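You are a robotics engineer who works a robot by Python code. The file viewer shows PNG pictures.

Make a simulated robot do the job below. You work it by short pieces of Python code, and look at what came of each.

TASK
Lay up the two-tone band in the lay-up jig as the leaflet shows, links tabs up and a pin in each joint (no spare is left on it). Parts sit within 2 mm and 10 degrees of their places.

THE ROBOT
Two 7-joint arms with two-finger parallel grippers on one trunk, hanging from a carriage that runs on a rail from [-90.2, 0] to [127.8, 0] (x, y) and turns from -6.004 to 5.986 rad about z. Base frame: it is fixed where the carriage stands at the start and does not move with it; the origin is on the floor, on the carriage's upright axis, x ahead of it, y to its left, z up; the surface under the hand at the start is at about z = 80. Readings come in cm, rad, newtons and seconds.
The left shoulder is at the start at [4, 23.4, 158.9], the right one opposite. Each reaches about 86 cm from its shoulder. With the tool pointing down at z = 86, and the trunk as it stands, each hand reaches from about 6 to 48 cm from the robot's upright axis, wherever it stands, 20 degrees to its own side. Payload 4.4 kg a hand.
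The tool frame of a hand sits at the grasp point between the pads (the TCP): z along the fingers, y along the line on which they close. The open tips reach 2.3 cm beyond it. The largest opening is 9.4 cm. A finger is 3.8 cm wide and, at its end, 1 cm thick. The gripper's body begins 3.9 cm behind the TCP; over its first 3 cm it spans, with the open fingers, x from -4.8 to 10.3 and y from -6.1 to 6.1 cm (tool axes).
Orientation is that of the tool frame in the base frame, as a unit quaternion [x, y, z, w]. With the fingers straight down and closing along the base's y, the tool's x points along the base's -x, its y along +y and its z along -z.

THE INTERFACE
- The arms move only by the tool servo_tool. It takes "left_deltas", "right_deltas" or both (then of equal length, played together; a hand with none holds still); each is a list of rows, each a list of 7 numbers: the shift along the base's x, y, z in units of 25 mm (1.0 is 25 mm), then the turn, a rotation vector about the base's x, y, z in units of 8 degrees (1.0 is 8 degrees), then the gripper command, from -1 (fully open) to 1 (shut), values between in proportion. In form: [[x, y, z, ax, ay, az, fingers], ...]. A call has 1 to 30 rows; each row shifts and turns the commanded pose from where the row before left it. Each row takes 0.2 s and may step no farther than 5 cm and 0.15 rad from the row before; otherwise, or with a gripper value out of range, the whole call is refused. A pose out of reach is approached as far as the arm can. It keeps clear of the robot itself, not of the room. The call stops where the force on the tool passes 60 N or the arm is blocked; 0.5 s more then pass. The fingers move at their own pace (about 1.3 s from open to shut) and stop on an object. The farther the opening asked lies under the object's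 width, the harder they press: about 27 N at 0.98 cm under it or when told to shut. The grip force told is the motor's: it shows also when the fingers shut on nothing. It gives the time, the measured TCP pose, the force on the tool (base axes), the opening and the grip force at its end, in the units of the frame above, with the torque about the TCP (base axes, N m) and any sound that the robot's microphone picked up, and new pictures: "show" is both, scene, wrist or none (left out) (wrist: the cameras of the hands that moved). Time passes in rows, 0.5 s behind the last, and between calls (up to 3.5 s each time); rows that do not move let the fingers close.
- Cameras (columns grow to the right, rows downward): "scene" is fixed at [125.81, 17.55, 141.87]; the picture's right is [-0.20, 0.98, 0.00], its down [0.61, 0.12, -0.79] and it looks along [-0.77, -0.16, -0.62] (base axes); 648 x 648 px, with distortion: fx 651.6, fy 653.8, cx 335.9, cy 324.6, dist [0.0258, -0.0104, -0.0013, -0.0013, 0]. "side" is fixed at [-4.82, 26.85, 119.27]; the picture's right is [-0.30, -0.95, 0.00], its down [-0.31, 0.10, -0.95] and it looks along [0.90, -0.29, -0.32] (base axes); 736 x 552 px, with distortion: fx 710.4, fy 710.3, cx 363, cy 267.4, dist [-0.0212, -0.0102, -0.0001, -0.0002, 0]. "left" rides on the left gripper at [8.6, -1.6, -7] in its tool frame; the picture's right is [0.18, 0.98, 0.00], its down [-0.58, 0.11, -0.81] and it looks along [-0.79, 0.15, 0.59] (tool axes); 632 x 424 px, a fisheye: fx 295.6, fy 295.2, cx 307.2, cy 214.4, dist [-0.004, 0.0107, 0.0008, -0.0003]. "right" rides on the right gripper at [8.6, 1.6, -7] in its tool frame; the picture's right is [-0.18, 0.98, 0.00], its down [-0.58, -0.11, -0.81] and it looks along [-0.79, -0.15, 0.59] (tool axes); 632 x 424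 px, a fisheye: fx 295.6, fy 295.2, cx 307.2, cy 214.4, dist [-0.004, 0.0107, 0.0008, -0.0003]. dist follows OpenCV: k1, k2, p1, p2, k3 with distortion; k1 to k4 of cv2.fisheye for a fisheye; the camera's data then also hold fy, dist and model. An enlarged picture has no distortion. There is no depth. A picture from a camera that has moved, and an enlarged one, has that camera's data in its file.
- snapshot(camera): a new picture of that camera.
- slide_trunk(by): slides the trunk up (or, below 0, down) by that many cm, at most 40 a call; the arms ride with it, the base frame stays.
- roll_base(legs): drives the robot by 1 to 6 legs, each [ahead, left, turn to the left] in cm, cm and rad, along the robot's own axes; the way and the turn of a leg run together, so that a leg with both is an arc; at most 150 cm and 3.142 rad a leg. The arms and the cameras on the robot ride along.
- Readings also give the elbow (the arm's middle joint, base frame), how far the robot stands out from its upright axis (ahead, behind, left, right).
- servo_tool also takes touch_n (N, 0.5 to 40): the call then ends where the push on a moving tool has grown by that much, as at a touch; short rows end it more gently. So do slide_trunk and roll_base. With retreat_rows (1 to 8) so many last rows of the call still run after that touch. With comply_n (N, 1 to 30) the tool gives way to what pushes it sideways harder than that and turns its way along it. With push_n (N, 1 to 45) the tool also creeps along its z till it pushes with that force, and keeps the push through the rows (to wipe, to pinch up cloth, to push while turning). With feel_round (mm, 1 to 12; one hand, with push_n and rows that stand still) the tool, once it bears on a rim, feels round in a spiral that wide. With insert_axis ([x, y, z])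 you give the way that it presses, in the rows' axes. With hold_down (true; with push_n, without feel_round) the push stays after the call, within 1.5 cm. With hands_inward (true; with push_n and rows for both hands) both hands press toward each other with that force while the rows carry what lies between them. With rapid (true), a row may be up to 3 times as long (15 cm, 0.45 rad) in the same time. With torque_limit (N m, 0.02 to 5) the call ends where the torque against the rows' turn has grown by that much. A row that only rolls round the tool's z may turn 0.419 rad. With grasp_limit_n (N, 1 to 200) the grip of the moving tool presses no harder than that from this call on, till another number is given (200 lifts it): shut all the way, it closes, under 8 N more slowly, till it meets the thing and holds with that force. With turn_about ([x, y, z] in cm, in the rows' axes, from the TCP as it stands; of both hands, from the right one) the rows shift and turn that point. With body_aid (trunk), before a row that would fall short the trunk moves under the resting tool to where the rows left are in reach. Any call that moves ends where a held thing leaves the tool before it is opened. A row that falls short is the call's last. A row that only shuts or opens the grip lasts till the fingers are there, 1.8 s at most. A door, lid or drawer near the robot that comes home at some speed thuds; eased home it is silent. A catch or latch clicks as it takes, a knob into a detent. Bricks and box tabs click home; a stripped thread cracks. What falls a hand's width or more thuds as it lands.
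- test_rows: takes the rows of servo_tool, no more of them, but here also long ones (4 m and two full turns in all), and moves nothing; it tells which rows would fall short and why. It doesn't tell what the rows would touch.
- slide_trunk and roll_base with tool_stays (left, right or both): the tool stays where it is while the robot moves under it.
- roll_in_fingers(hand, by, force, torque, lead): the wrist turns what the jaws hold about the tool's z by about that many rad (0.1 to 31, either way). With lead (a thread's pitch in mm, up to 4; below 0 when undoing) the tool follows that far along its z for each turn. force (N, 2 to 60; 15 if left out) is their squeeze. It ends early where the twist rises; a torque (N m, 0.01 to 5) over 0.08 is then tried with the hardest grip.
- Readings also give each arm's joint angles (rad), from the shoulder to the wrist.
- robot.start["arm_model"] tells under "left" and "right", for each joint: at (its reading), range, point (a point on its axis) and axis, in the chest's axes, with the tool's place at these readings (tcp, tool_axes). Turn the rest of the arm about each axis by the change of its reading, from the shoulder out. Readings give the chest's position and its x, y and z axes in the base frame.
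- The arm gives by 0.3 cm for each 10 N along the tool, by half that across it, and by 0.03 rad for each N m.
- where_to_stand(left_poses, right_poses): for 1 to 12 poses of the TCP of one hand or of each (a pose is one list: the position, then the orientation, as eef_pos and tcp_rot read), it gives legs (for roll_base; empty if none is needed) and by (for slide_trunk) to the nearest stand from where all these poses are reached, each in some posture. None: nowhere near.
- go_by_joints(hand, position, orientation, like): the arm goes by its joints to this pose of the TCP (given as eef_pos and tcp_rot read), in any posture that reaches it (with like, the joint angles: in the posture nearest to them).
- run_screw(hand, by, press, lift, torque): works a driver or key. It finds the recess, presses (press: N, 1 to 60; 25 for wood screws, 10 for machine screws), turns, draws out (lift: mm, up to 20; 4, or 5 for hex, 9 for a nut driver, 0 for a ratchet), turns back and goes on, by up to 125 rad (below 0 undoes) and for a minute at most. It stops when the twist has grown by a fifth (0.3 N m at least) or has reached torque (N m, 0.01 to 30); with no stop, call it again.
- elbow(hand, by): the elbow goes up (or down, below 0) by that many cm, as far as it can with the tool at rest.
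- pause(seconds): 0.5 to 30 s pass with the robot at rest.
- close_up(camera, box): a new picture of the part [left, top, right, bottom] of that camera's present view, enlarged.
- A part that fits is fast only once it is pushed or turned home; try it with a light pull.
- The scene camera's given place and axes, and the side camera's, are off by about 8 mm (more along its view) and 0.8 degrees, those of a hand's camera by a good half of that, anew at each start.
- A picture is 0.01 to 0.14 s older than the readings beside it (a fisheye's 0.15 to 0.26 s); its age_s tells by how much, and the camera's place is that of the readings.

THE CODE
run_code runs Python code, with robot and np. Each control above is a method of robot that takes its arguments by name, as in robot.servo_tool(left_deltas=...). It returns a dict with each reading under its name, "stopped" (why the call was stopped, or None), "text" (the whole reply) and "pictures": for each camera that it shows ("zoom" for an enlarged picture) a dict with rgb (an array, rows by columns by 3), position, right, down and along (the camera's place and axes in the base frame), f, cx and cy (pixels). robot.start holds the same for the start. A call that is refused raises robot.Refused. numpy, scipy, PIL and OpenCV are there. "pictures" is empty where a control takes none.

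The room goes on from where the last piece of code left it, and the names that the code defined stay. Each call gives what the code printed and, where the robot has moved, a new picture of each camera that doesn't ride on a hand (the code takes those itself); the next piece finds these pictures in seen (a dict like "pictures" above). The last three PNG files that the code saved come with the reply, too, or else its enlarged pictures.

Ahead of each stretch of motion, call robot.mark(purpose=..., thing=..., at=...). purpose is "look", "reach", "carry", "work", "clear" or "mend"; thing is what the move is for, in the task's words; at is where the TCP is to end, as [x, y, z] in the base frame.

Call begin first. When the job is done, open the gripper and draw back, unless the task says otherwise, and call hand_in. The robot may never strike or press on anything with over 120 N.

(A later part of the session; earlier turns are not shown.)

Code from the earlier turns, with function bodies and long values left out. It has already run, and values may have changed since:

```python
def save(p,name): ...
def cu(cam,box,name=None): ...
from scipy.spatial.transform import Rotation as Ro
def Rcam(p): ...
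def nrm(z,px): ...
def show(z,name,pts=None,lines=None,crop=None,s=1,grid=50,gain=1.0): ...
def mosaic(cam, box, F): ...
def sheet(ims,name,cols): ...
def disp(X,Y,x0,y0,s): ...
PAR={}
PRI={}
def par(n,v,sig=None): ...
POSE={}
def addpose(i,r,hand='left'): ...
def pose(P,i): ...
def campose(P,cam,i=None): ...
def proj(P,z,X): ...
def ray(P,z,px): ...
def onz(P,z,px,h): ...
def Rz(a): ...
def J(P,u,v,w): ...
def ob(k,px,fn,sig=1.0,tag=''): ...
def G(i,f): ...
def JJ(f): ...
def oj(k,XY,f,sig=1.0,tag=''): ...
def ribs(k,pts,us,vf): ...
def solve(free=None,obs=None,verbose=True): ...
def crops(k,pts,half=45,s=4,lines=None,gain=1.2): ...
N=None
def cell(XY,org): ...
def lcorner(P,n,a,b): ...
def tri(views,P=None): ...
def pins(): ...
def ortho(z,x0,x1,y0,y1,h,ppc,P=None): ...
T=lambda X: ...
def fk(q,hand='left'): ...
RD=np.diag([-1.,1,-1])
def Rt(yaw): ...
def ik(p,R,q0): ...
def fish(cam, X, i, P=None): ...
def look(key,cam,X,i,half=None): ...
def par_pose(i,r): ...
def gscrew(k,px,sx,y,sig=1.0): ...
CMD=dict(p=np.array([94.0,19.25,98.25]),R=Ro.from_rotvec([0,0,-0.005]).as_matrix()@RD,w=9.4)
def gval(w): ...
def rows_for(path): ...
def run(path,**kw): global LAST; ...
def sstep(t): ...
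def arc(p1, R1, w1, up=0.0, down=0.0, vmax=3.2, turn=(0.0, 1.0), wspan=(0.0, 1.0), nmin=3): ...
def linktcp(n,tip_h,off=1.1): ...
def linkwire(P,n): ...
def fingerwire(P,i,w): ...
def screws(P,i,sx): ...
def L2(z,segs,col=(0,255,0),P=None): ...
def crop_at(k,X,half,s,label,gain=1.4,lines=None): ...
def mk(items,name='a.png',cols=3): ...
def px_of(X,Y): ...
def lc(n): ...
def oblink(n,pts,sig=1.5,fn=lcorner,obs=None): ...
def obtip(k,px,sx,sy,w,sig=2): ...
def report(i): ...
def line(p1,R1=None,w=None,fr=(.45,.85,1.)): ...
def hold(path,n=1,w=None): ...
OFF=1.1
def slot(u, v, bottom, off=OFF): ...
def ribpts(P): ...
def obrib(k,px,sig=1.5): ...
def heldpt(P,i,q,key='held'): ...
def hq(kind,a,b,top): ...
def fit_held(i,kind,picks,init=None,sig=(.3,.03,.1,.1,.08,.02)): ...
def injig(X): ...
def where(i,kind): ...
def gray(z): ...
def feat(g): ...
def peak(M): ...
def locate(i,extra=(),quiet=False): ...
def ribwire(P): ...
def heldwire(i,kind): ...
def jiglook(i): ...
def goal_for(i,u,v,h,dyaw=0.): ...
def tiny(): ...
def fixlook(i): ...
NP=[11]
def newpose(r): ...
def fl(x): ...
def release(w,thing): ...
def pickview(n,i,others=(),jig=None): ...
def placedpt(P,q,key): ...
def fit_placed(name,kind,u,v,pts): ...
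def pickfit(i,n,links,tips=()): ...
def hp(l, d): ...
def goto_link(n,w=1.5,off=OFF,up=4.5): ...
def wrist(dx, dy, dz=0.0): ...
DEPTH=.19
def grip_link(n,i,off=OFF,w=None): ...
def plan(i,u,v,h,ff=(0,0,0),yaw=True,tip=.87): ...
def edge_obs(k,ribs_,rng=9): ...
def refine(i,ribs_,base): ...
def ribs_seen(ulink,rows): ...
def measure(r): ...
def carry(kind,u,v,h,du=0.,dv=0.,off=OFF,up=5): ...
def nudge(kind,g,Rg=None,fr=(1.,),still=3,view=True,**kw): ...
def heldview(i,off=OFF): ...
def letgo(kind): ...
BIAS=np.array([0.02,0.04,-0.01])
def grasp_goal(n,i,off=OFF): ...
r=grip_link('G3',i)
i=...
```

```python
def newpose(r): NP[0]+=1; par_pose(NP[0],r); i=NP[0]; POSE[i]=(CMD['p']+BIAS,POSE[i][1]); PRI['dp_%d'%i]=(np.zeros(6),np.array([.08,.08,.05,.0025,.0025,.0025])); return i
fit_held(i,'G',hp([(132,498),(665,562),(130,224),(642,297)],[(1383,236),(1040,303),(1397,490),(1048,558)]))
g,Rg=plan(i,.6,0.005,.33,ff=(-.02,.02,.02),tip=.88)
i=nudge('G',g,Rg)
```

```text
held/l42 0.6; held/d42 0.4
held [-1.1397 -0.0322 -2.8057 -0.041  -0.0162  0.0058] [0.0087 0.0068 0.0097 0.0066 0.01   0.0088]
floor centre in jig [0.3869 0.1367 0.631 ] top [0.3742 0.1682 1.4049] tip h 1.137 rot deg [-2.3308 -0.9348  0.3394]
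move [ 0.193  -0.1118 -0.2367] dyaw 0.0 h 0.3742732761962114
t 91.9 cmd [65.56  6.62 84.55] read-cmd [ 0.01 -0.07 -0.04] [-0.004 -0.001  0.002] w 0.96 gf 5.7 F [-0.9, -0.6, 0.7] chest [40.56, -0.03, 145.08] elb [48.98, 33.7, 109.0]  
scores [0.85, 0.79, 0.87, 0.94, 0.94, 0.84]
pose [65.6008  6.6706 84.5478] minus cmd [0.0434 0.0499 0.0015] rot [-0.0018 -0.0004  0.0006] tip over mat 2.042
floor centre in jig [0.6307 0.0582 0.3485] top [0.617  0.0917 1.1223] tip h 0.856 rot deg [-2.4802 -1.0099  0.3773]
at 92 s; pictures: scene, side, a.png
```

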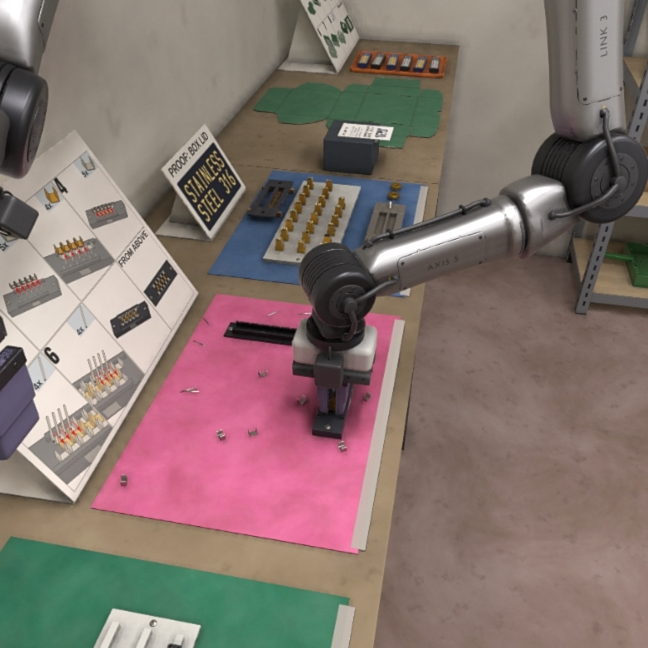

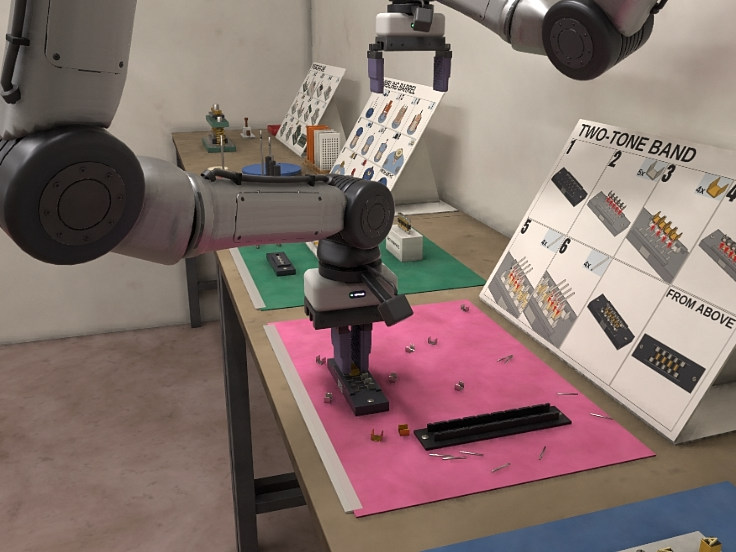

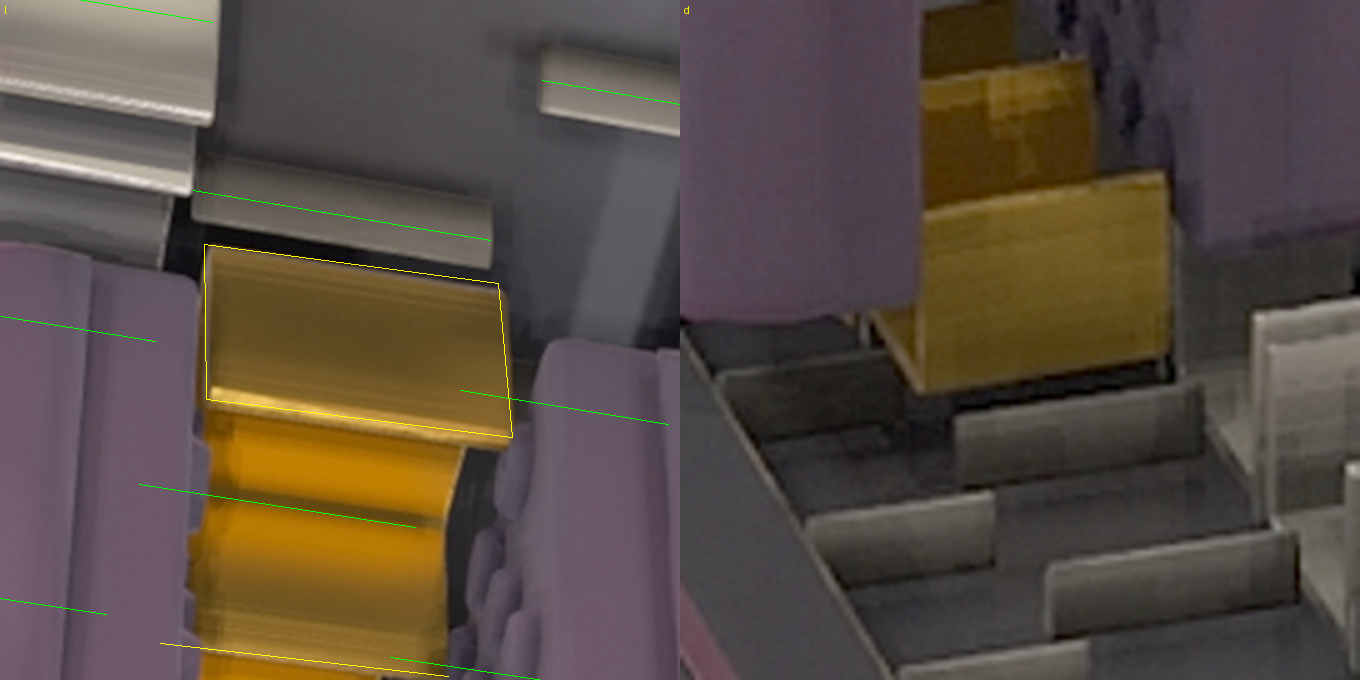

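```python
r=run(hold([(CMD['p'],CMD['R'],CMD['w'])],1)); i,X=measure(r); where(i,'G'); heldview(i)
```

```text
t 92.4 cmd [65.56  6.62 84.55] read-cmd [ 0.   -0.06 -0.04] [-0.004 -0.001  0.002] w 0.96 gf 4.9 F [-0.1, 0.2, 0.8] chest [40.56, -0.03, 145.08] elb [48.98, 33.7, 109.0]  
scores [0.86, 0.86, 0.85, 0.9, 0.92, 0.87]
pose [65.5995  6.6813 84.5484] minus cmd [0.0421 0.0606 0.0021] rot [-0.0014 -0.0005  0.0009] tip over mat 2.043
rib edges before [-1.7 -1.8 -1.7  0.8 -2.5 -1.7 -1.7 -1.5  0.  -2.8 -2.  -2.  -2.2 -1.8 -1.5 -2.  -0.5] 
 after [ 0.1  0.1  0.1 -0.7 -1.5 -0.  -0.1  0.1 -1.2 -1.9 -0.1 -0.1 -0.4 -0.1  0.2 -0.4  0.6]
pose [65.5898  6.684  84.5467] minus cmd [0.0325 0.0633 0.0004] rot [-0.0009  0.0005  0.0006] tip over mat 2.041
floor centre in jig [0.6172 0.0742 0.3485] top [0.6041 0.107  1.1223] tip h 0.855 rot deg [-2.4284 -0.9567  0.3746]
cell [(798, 798), 2]
at 92 s; pictures: scene, side, a.png
```

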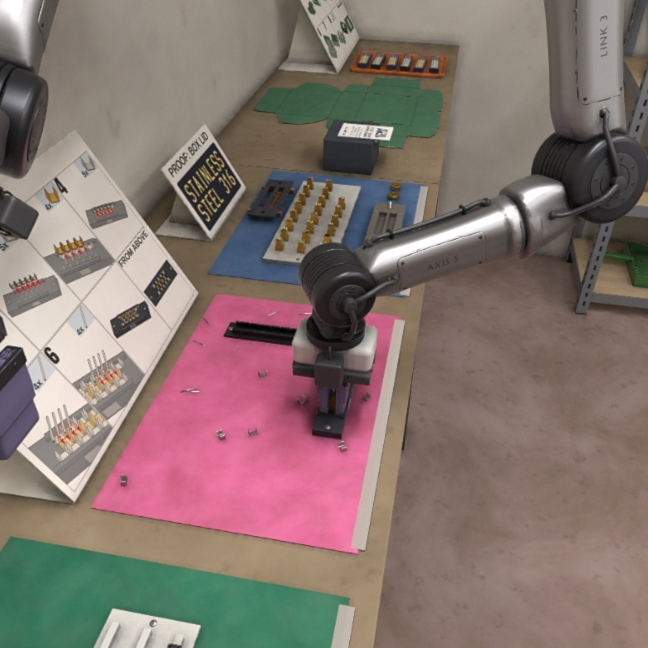

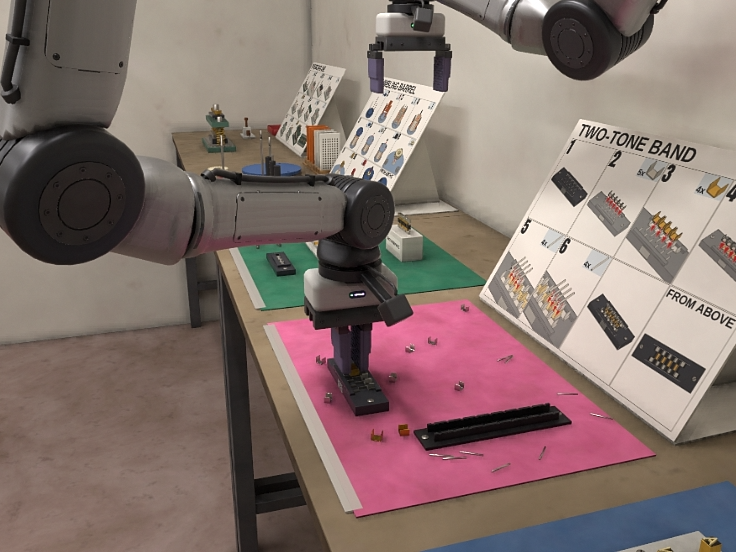

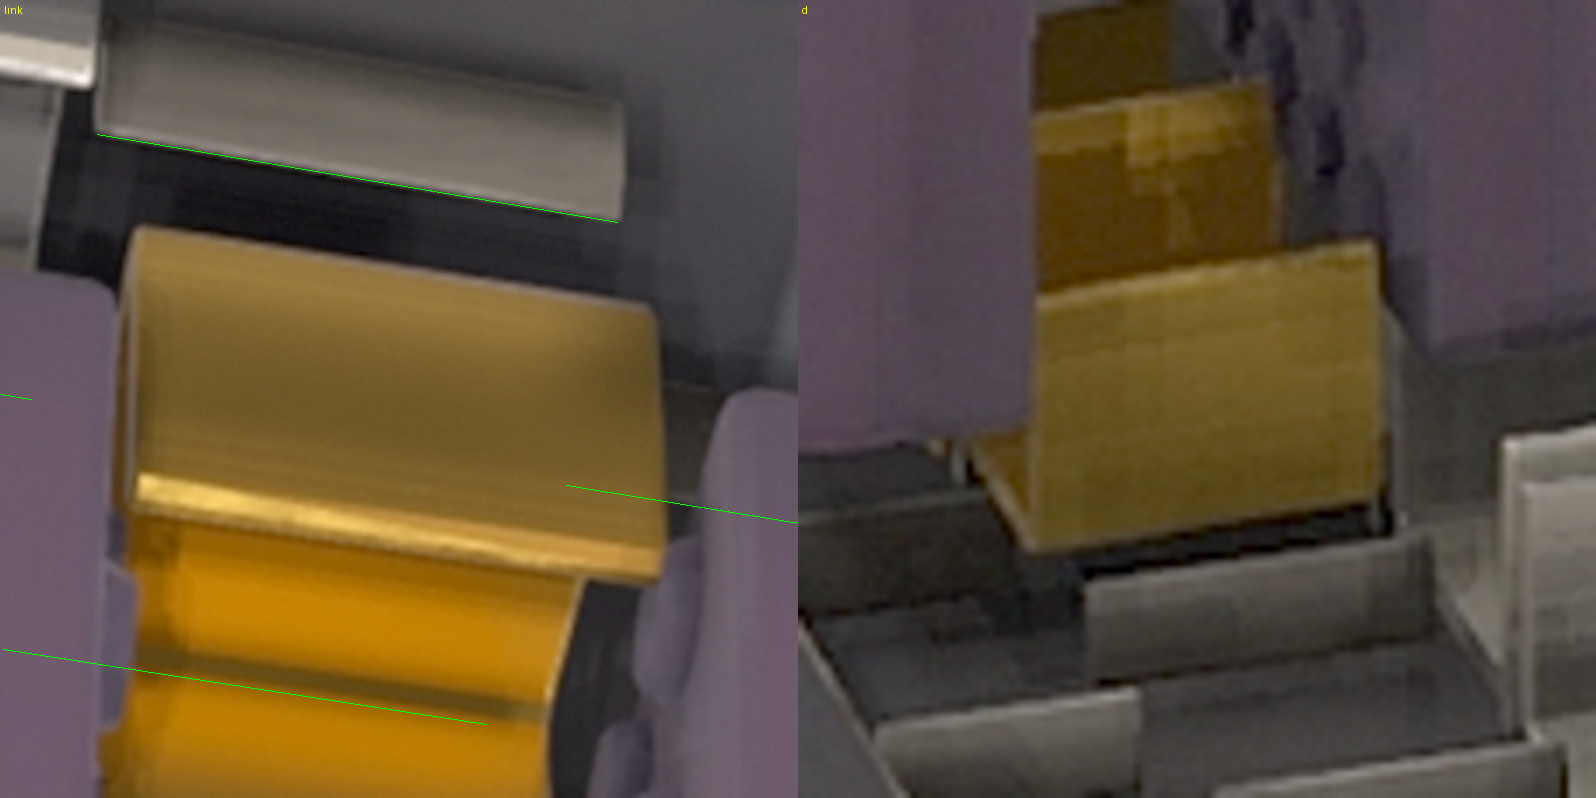

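```python
fit_held(i,'G',hp([(131,498),(664,572),(137,226),(655,308)],[(1375,241),(1036,298),(1383,499),(1030,554)]))
c=injig(heldpt(PAR,i,(0,0,0)))
i=nudge('G',CMD['p']+np.array([0,-c[1]+.012,.01]),Rz(.012)@CMD['R'],still=4,view=False)
```

```text
held/l44 0.5; held/d44 0.5
held [-1.1258 -0.0069 -2.8091 -0.0097 -0.0143  0.0061] [0.0088 0.0067 0.0097 0.0066 0.0099 0.0087]
floor centre in jig [0.631  0.0995 0.3451] top [0.6195 0.1081 1.1196] tip h 0.855 rot deg [-0.6367 -0.8442  0.3938]
t 93.5 cmd [65.56  6.53 84.56] read-cmd [-0.1  -0.06 -0.08] [-0.001 -0.003 -0.004] w 0.96 gf 5.7 F [-0.6, -0.3, -0.2] chest [40.56, -0.03, 145.08] elb [48.98, 33.38, 109.03]  
scores [0.81, 0.83, 0.92, 0.91, 0.88, 0.9]
pose [65.533   6.567  84.5444] minus cmd [-0.0243  0.0339 -0.0119] rot [-0.0008 -0.0018 -0.0025] tip over mat 2.039
rib edges before [-3.5 -3.2 -3.5  1.  -3.  -3.2 -3.2 -3.3  0.  -3.3 -3.8 -4.  -4.3 -0.5 -3.3 -3.2 -3.5 -0.7] 
 after [ 0.1  0.3  0.  -0.7 -2.1 -0.  -0.1 -0.1 -1.3 -2.5 -0.  -0.3 -0.6  1.   0.   0.  -0.3  0.4]
pose [65.5141  6.5683 84.5418] minus cmd [-0.0433  0.0352 -0.0144] rot [-0.0007  0.0002 -0.0029] tip over mat 2.036
floor centre in jig [ 0.5563 -0.0251  0.3399] top [ 0.5445 -0.0168  1.1144] tip h 0.850 rot deg [-0.62   -0.8649  0.882 ]
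at 94 s; pictures: scene, side, a.png
```

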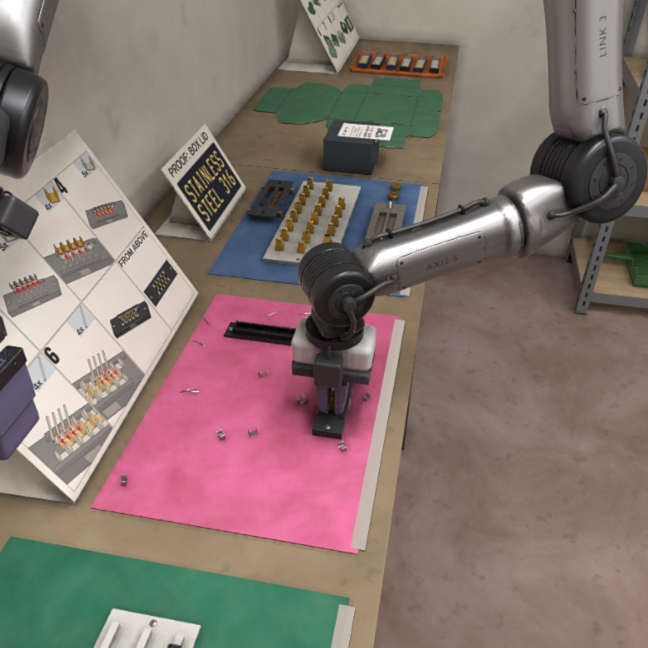

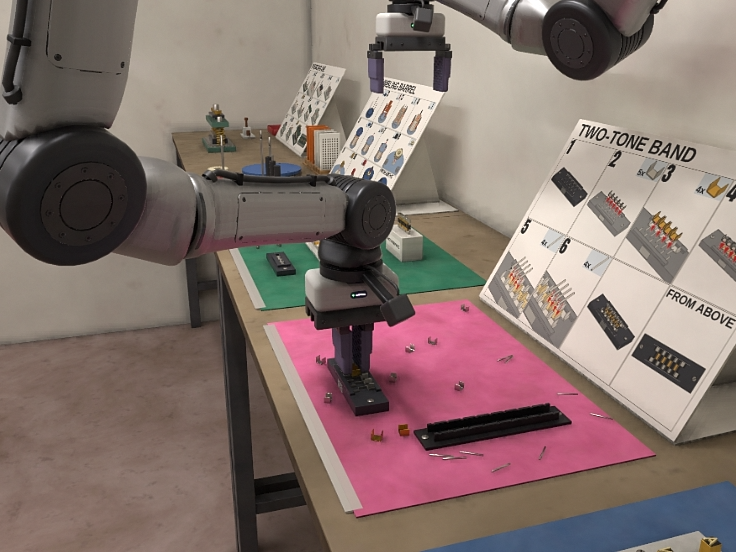

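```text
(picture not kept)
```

```python
i=nudge('G',CMD['p'],Rz(-.02)@CMD['R'],still=2,view=False)
c=injig(heldpt(PAR,i,(0,0,0)))
if abs(c[0]-.6)<.06 and abs(c[1])<.028: i,X=letgo('G')
```

```text
t 94.2 cmd [65.56  6.53 84.56] read-cmd [-0.11 -0.06 -0.09] [-0.004 -0.001  0.002] w 0.96 gf 5.5 F [1.0, 0.3, -0.4] chest [40.56, -0.03, 145.08] elb [49.06, 33.52, 109.06]  
scores [0.83, 0.81, 0.85, 0.9, 0.85, 0.86]
pose [65.5212  6.5607 84.5383] minus cmd [-0.0361  0.0276 -0.018 ] rot [-0.0014 -0.0009  0.0003] tip over mat 2.033
rib edges before [-1.7 -1.8 -1.7  0.7 -3.2 -1.5 -1.5 -1.5  0.5 -3.  -2.  -2.2 -2.5 -1.2 -1.8 -1.8 -2.  -1.2] 
 after [ 0.2  0.1  0.1 -0.9 -1.9  0.2  0.2  0.2 -0.9 -1.9 -0.1 -0.3 -0.6  0.4 -0.  -0.1 -0.3  0.1]
pose [65.5113  6.5645 84.5365] minus cmd [-0.0461  0.0313 -0.0198] rot [-0.0008  0.0001 -0.    ] tip over mat 2.031
floor centre in jig [ 0.5535 -0.01    0.3344] top [ 0.5419 -0.0014  1.1089] tip h 0.844 rot deg [-0.6326 -0.8648 -0.0971]
t 95.0 cmd [65.56  6.53 84.56] read-cmd [-0.1  -0.05 -0.09] [-0.004 -0.003  0.002] w 1.41 gf 0.1 F [0.0, 0.1, 0.4] chest [40.56, -0.03, 145.08] elb [49.06, 33.52, 109.06]  
scores [0.84, 0.82, 0.81, 0.89, 0.93, 0.87]
pose [65.5388  6.5669 84.5385] minus cmd [-0.0185  0.0337 -0.0178] rot [-0.0015 -0.0022  0.0005] tip over mat 2.033
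at 95 s; pictures: scene, side, a.png
```

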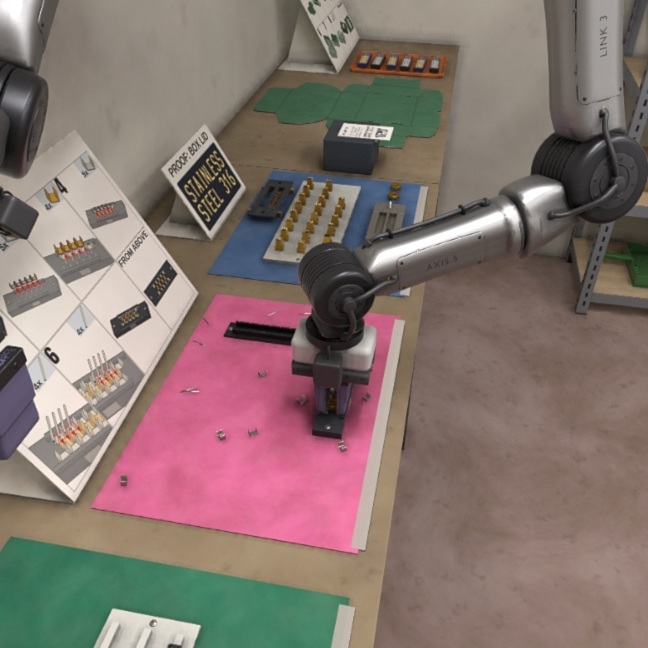

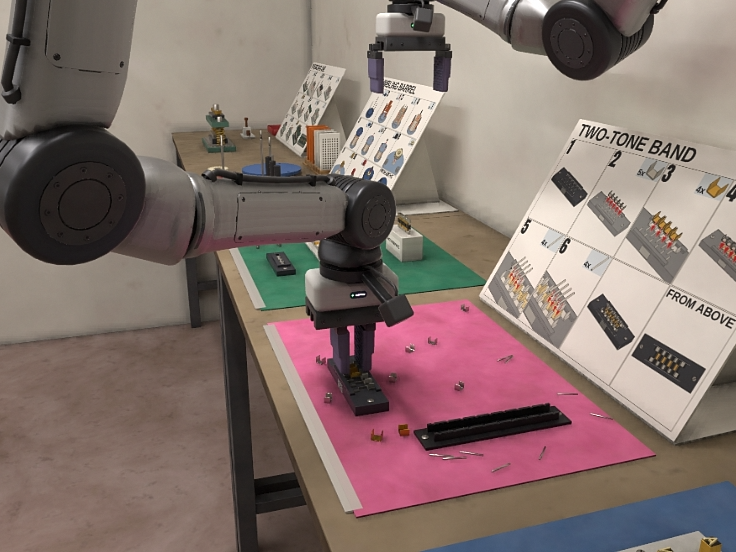

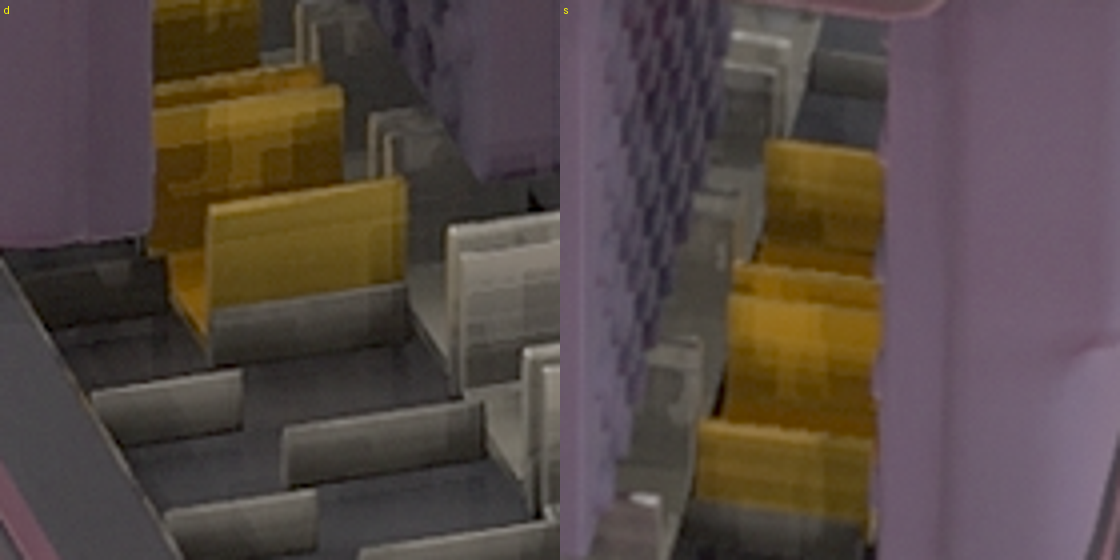

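```python
i=goto_link('G1',w=1.7,up=3.5); pickview('G1',i,['G0'],(.6,-.3))
```

```text
t 98.1 cmd [53.8   8.49 83.74] read-cmd [-0.01 -0.11 -0.06] [ 0.001  0.004 -0.   ] w 1.74 gf 0.0 F [0.8, -0.5, -0.6] chest [40.56, -0.03, 145.1] elb [33.7, 32.22, 110.27]  
cell [(420, 420), 3]
at 98 s; pictures: scene, side, a.png
```

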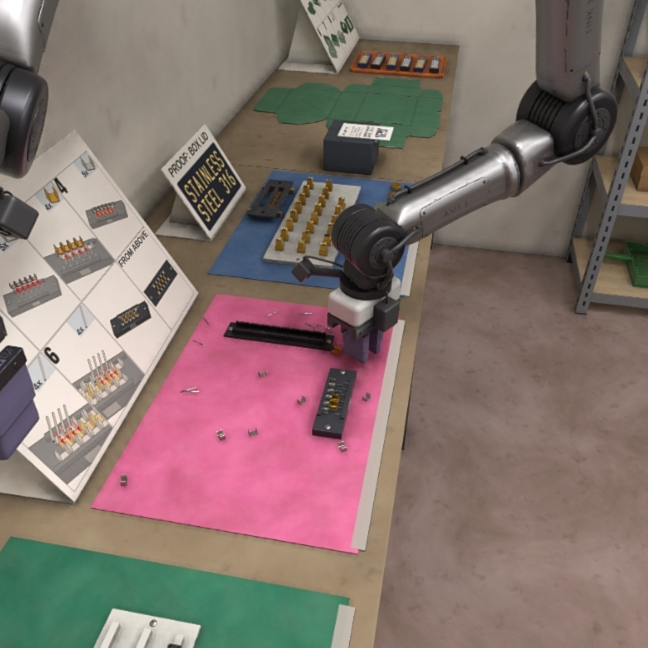

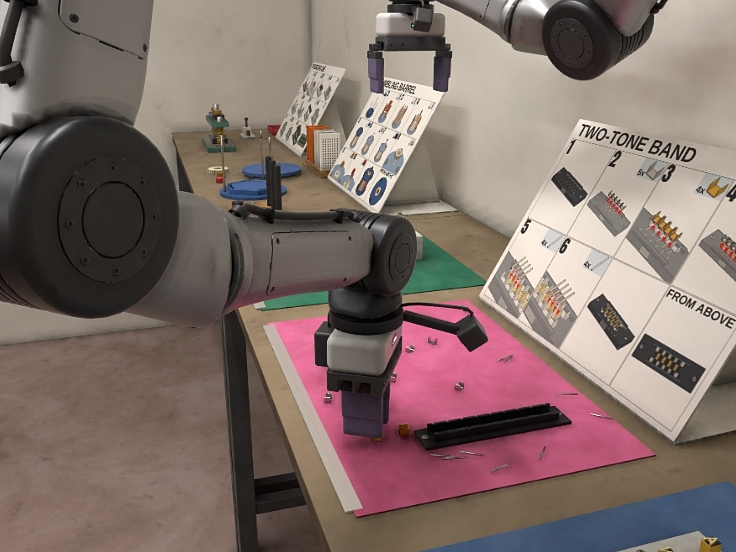

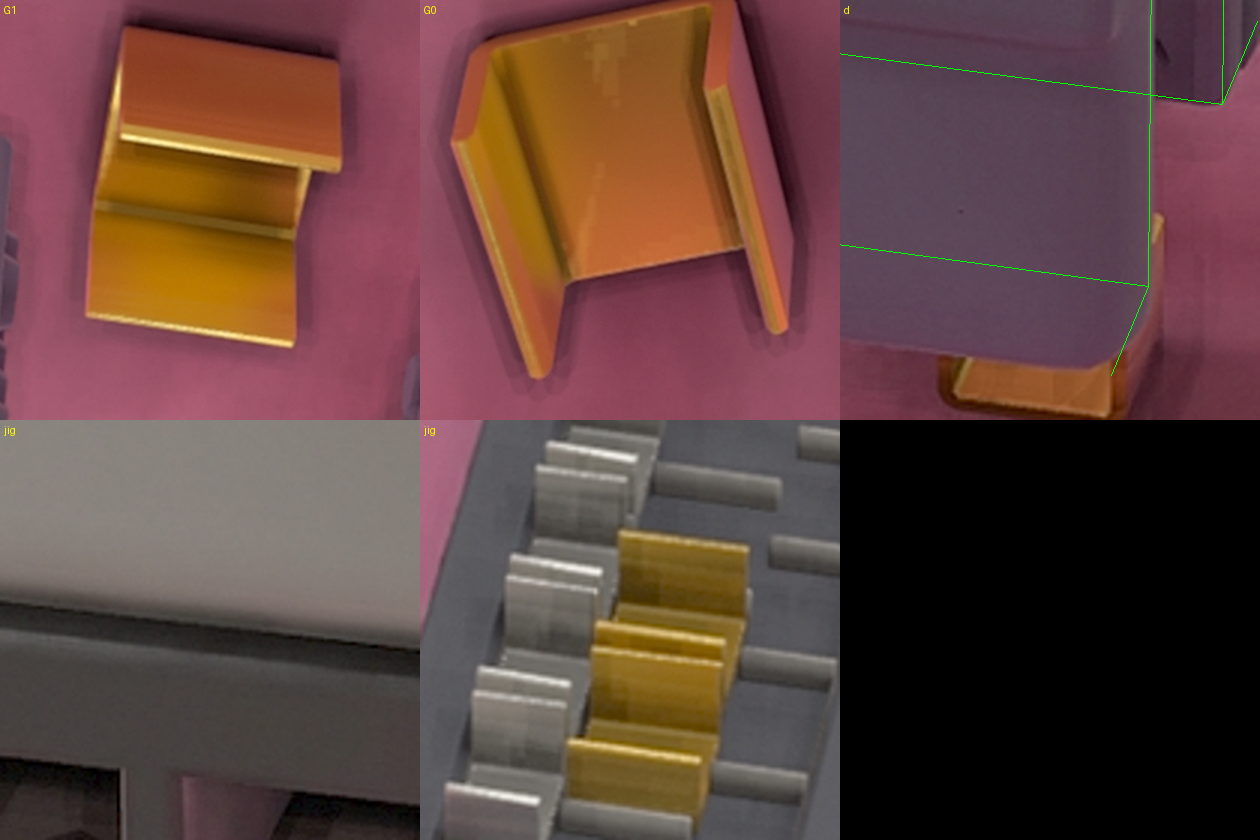

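```python
pickfit(i,'G1',{'G1':[(120,136),(341,168),(86,315),(294,345)],'G0':[(458,141),(539,376),(716,88),(778,331)]},[((1222,105),1,-1)])
r=grip_link('G1',i)
if r['left_width']>.84:
    i=carry('G',-.6,0,.5,du=-.15,dv=.2,up=4.5); heldview(i)
```

```text
hl/l48 0.7; hl/l48G0 1.0; tip/d48 1.0
pose [53.8338  8.5536 83.7358] minus cmd [ 0.0347  0.0665 -0.0048] rot [ 0.0009  0.0037 -0.0018] tip over mat 1.230
sd [0.0095 0.0097 0.0142] link in tool [ 1.1273 -0.0097  2.7602]
final approach [-0.0133 -0.0125 -0.633 ]
t 99.8 cmd [53.79  8.47 83.11] read-cmd [-0.08  0.04  0.02] [ 0.001  0.004 -0.002] w 0.97 gf 7.3 F [-0.2, 0.7, 1.0] chest [40.56, -0.03, 145.1] elb [33.92, 31.93, 110.3]  
t 102.9 cmd [64.16  6.73 84.78] read-cmd [ 0.11 -0.15 -0.02] [0.    0.001 0.004] w 0.98 gf 5.7 F [0.4, 0.5, 0.2] chest [40.68, 0.01, 145.18] elb [48.37, 33.73, 109.04]  
scores [0.77, 0.78, 0.85, 0.89, 0.84, 0.88]
pose [64.213   6.6614 84.8125] minus cmd [ 0.0487 -0.0714  0.0295] rot [0.0031 0.0017 0.0031] tip over mat 2.307
rib edges before [ 4.2  4.2  4.  -4.   0.7  4.   4.   3.7 -2.8 -0.2  4.   4.   3.7  4.   3.7  3.5  1.8] 
 after [ 0.1  0.1 -0.1 -1.7 -0.7  0.3  0.3  0.1 -0.9 -1.4 -0.2 -0.2 -0.4  0.2  0.  -0.2  0.1]
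pose [64.2347  6.6585 84.8151] minus cmd [ 0.0704 -0.0742  0.0322] rot [ 0.0027 -0.0006  0.0038] tip over mat 2.309
cell [(798, 798), 2]
at 103 s; pictures: scene, side, a.png
```

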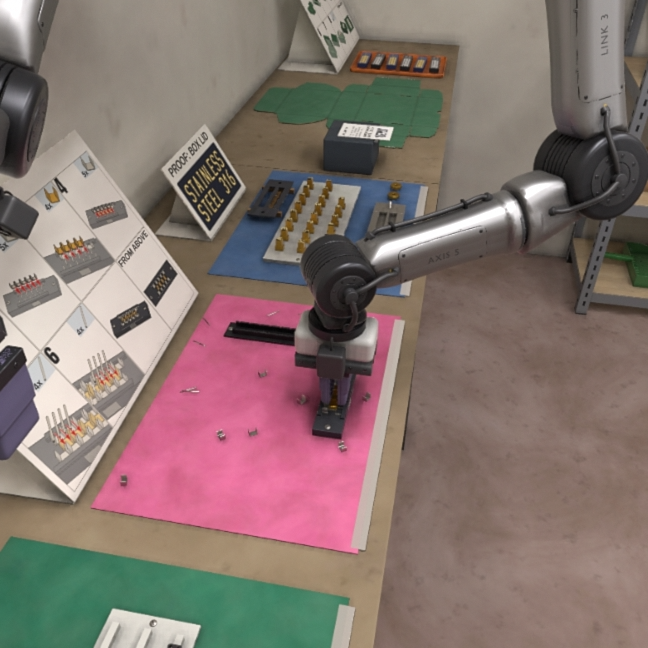

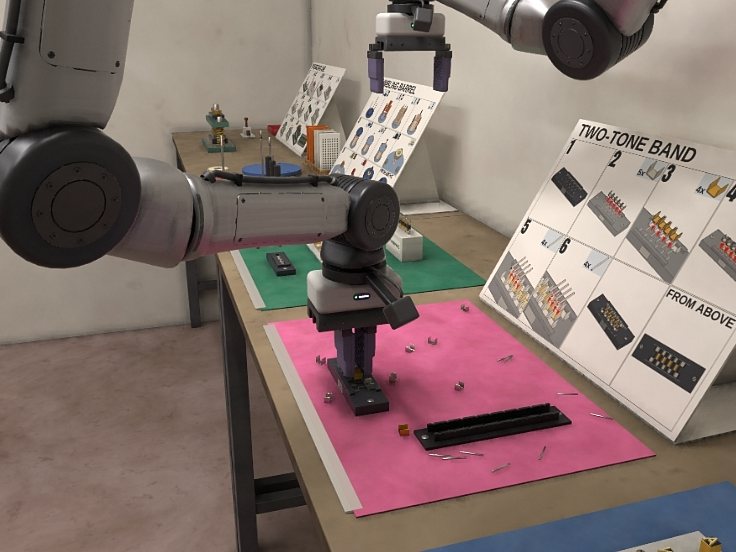

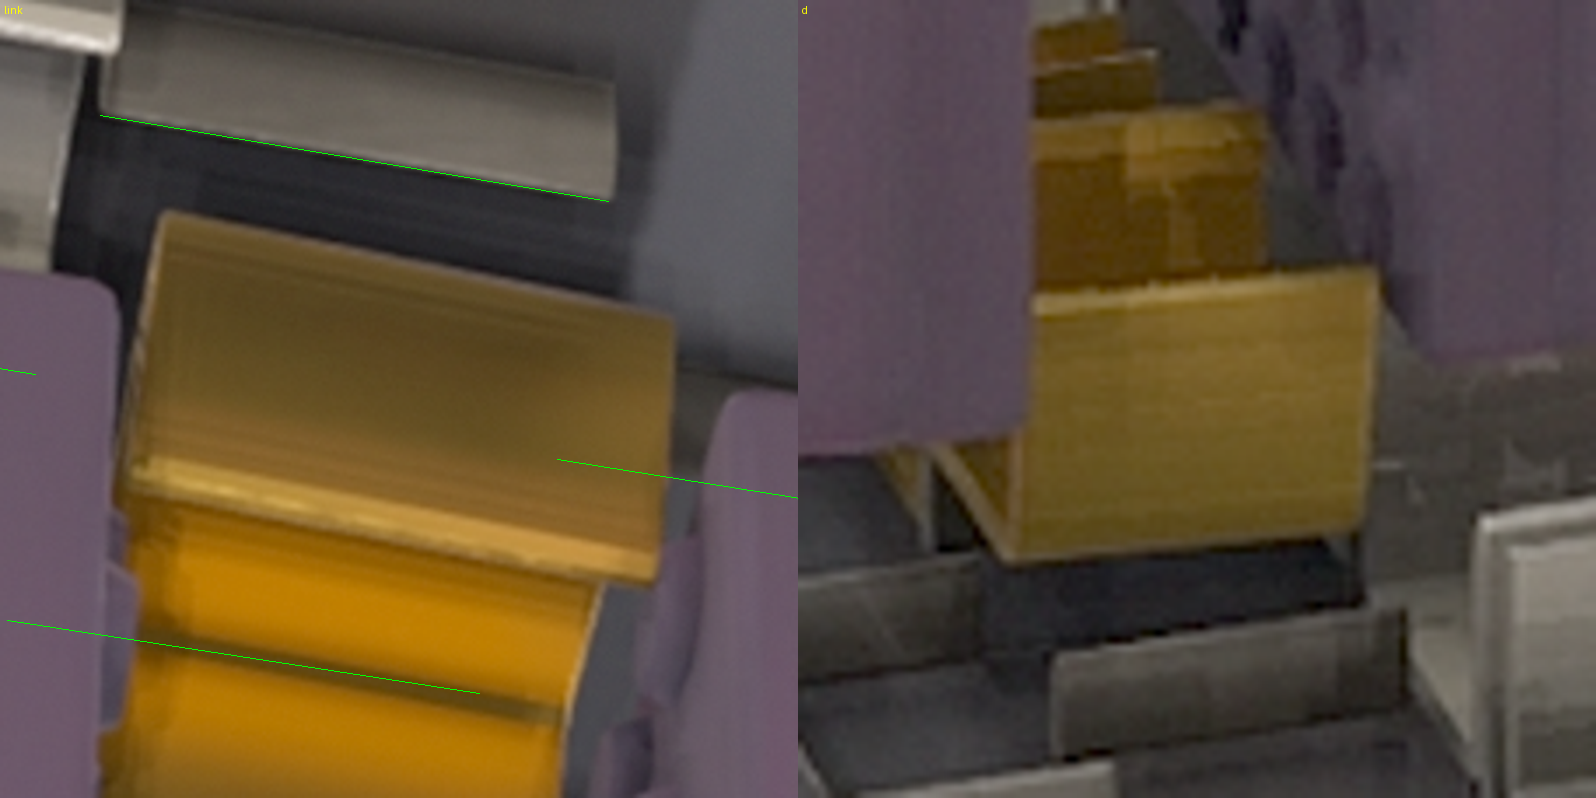

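```python
fit_held(i,'G',hp([(121,480),(658,572),(163,208),(677,318)],[(1380,270),N,(1365,525),(1005,563)]))
def plan(i,u,v,h,yaw=True,tip=.88,k=(.7,.7,.3)):
    rot=Ro.from_matrix(pose(PAR,i)[1]@RD@Ro.from_rotvec(PAR['held'][3:]).as_matrix()).as_rotvec()
    dy=-rot[2] if yaw and abs(rot[2])>.025 else 0.
    hang=-PAR['held'][2]-2.3; h=max(h,tip-hang)
    g,Rg=goal_for(i,u,v,h,dy); o=pose(PAR,i)[0]-CMD['p']; g=g+(1-np.array(k))*(o-np.array([.03,.025,-.005])); print('move',g-CMD['p'],'dyaw',dy,'h',h); return g,Rg
g,Rg=plan(i,-.6,0.012,.33)
i=nudge('G',g,Rg,still=5)
```

```text
held/l49 1.1; held/d49 0.6
held [-1.1016  0.0379 -2.8647  0.0606 -0.0136  0.0044] [0.0105 0.0075 0.0115 0.0078 0.0123 0.0104]
floor centre in jig [-0.6967  0.1252  0.5566] top [-0.7081  0.0765  1.3297] tip h 1.123 rot deg [ 3.5977 -0.8659  0.4865]
move [ 0.1087 -0.143  -0.2006] dyaw 0.0 h 0.33
t 104.2 cmd [64.27  6.59 84.58] read-cmd [ 0.05 -0.07  0.02] [0.    0.001 0.004] w 0.98 gf 5.6 F [-0.2, -0.5, -0.3] chest [40.68, 0.01, 145.18] elb [48.26, 33.59, 109.29]  
scores [0.78, 0.79, 0.87, 0.92, 0.85, 0.88]
pose [64.328   6.5821 84.609 ] minus cmd [ 0.0549 -0.0077  0.0267] rot [0.003  0.0017 0.0034] tip over mat 2.103
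rib edges before [ 1.3  1.3  1.2 -1.3 -2.3  1.2  1.2  1.2 -0.3 -2.5  1.2  1.2  0.8  1.2  1.2  0.7  0. ] 
 after [ 0.1  0.1  0.1 -1.5 -1.7  0.2  0.2  0.2 -0.5 -2.  -0.  -0.  -0.5  0.1  0.1 -0.4  0.4]
pose [64.3346  6.5849 84.6093] minus cmd [ 0.0615 -0.0049  0.0269] rot [0.0035 0.001  0.0035] tip over mat 2.104
floor centre in jig [-0.6013  0.0544  0.3525] top [-0.6116  0.0051  1.1256] tip h 0.917 rot deg [ 3.6475 -0.776   0.4631]
at 104 s; pictures: scene, side, a.png
```

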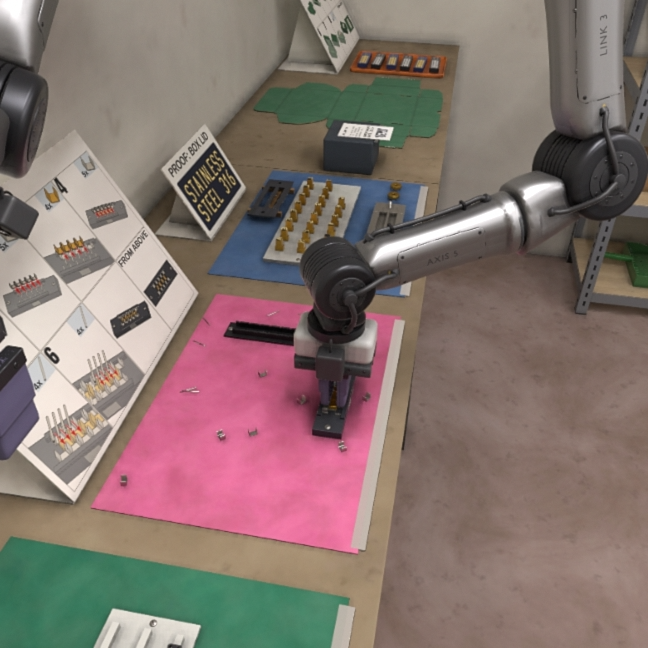

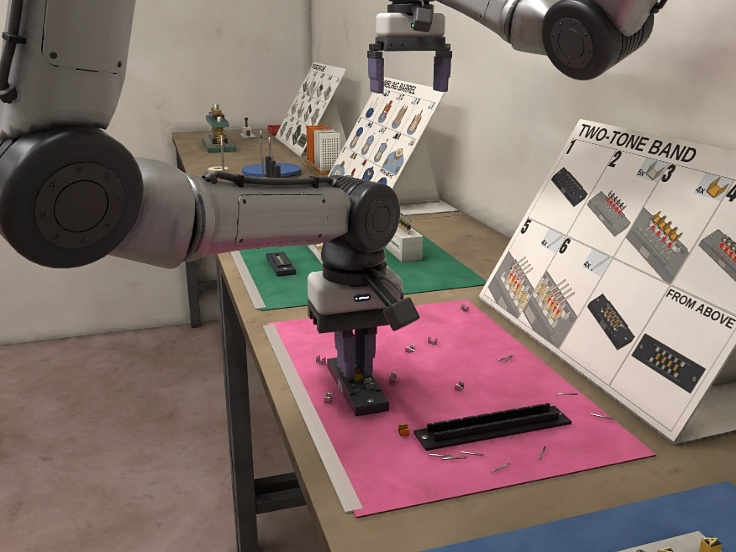

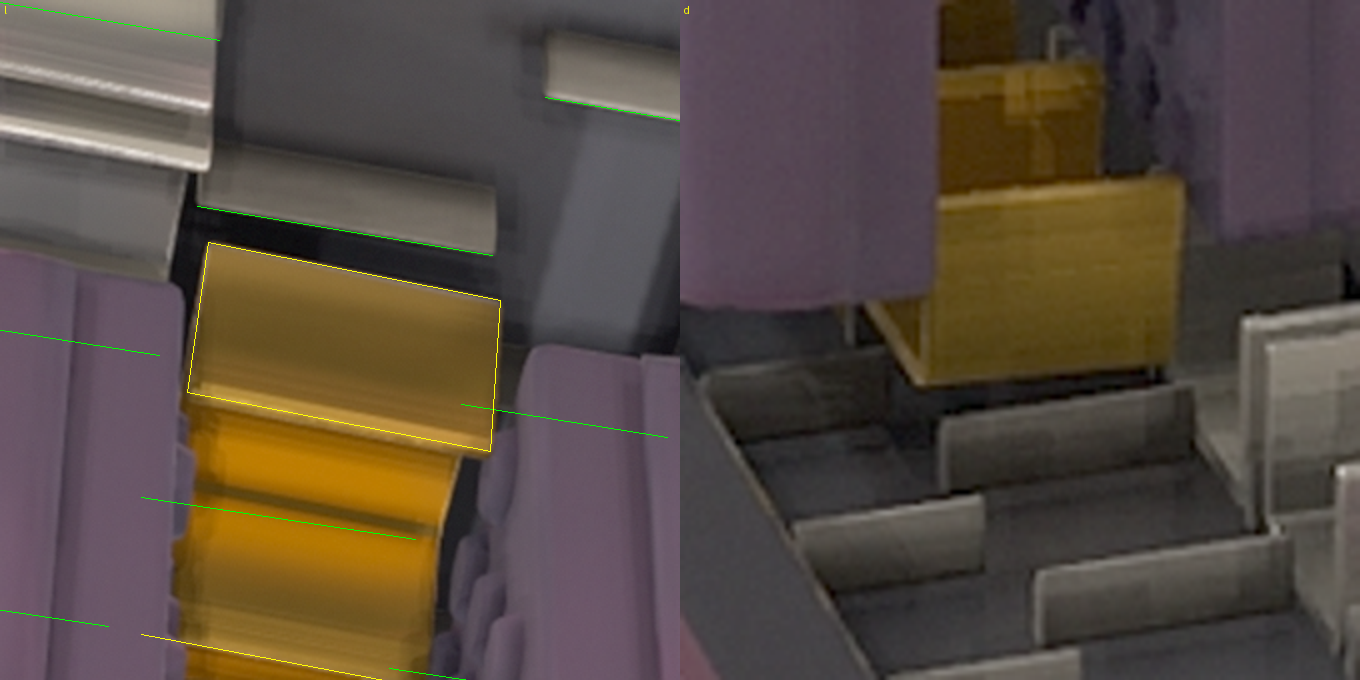

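```python
i=nudge('G',CMD['p']+np.array([0,-.022,-.01]),Rz(.018)@CMD['R'],still=3,view=False)
c=injig(heldpt(PAR,i,(0,0,0)))
if abs(c[0]+.6)<.06 and -.02<c[1]<.03: i,X=letgo('G')
```

```text
t 105.1 cmd [64.27  6.57 84.57] read-cmd [-0.   -0.1   0.02] [ 0.002  0.003 -0.   ] w 0.98 gf 5.7 F [0.5, 0.2, 0.4] chest [40.68, 0.01, 145.18] elb [48.53, 33.53, 109.08]  
scores [0.78, 0.73, 0.82, 0.91, 0.87, 0.81]
pose [64.2798  6.53   84.604 ] minus cmd [ 0.0067 -0.0379  0.0316] rot [ 0.0033  0.0022 -0.001 ] tip over mat 2.098
rib edges before [ 0.   0.3  0.2 -4.   1.   0.2  0.5  0.5 -3.   0.2 -0.3  0.  -0.5  3.8  0.3  0.  -0.3 -0.5] 
 after [-0.3  0.   0.  -2.4 -0.7 -0.   0.3  0.3 -1.6 -1.2 -0.4 -0.1 -0.6  2.   0.1 -0.1 -0.3 -2. ]
pose [64.281   6.5245 84.6044] minus cmd [ 0.008  -0.0433  0.0321] rot [ 0.0023  0.0021 -0.0006] tip over mat 2.099
floor centre in jig [-0.6585 -0.0249  0.3489] top [-0.6672 -0.0734  1.122 ] tip h 0.912 rot deg [ 3.5834 -0.6852  1.2606]
at 105 s; pictures: scene, side, a.png
```

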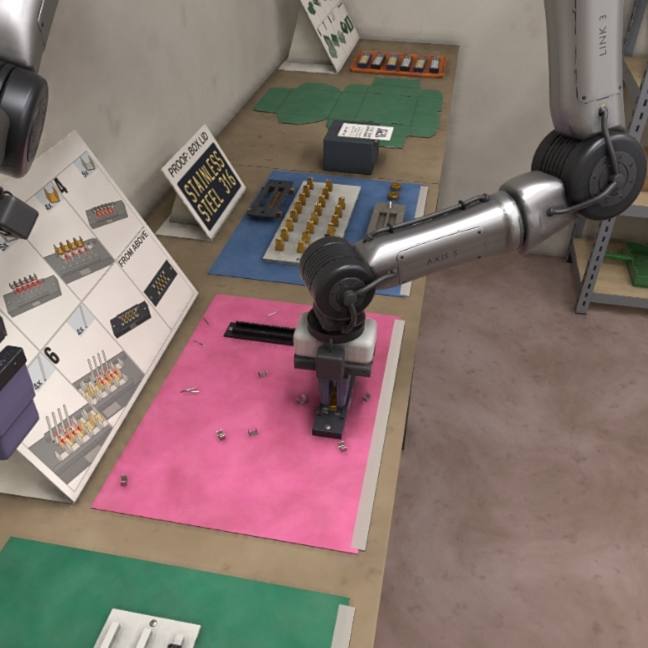

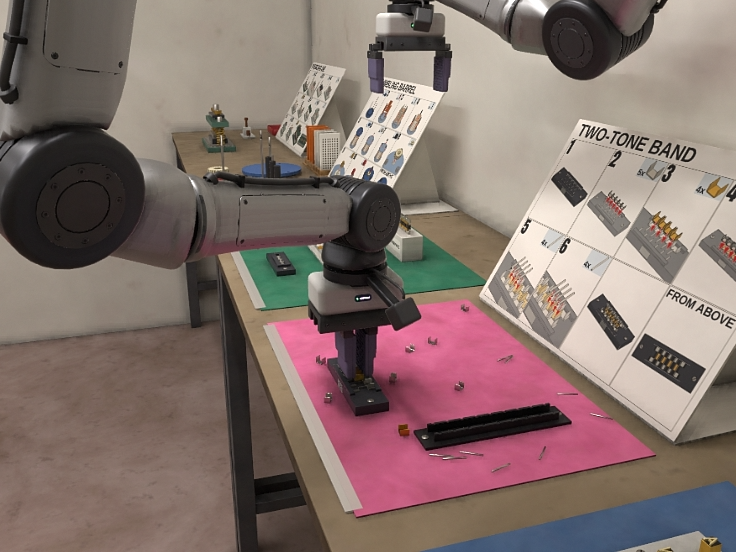

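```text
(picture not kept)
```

```python
i=nudge('G',CMD['p']+np.array([.02,0,0]),Rz(-.024)@CMD['R'],still=3,view=False)
c=injig(heldpt(PAR,i,(0,0,0)))
if abs(c[0]+.6)<.055 and -.02<c[1]<.033: i,X=letgo('G')
```

```text
t 106.0 cmd [64.29  6.57 84.57] read-cmd [-0.   -0.09  0.02] [ 0.003  0.001 -0.004] w 0.98 gf 5.7 F [0.1, 0.0, -0.3] chest [40.68, 0.01, 145.18] elb [48.16, 33.83, 109.14]  
scores [0.75, 0.81, 0.85, 0.88, 0.84, 0.86]
pose [64.3012  6.5387 84.6072] minus cmd [ 0.0082 -0.0291  0.0348] rot [ 0.0029  0.0014 -0.0034] tip over mat 2.101
rib edges before [-0.2 -0.2 -0.5 -1.5 -1.5 -0.2 -0.2 -0.2 -1.5 -1.5 -0.5 -0.8 -1.   1.8 -0.2 -0.2 -0.5 -1.5] 
 after [ 0.1  0.1 -0.1 -1.5 -1.6  0.1  0.1  0.1 -1.5 -1.6 -0.1 -0.3 -0.6  1.7  0.1  0.1 -0.1 -1.5]
pose [64.2993  6.5385 84.6068] minus cmd [ 0.0063 -0.0293  0.0345] rot [ 0.0028  0.0016 -0.0033] tip over mat 2.101
floor centre in jig [-0.6379  0.0199  0.3509] top [-0.6483 -0.0287  1.1239] tip h 0.915 rot deg [ 3.6002 -0.7579 -0.2672]
t 106.8 cmd [64.29  6.57 84.57] read-cmd [-0.   -0.09  0.02] [ 0.003  0.001 -0.004] w 1.45 gf 0.0 F [-0.1, -0.4, 0.3] chest [40.68, 0.01, 145.18] elb [48.16, 33.83, 109.14]  
scores [0.77, 0.8, 0.82, 0.89, 0.84, 0.79]
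pose [64.3009  6.5415 84.6032] minus cmd [ 0.0078 -0.0263  0.0309] rot [ 0.0028  0.0017 -0.003 ] tip over mat 2.097
at 107 s; pictures: scene, side, a.png
```

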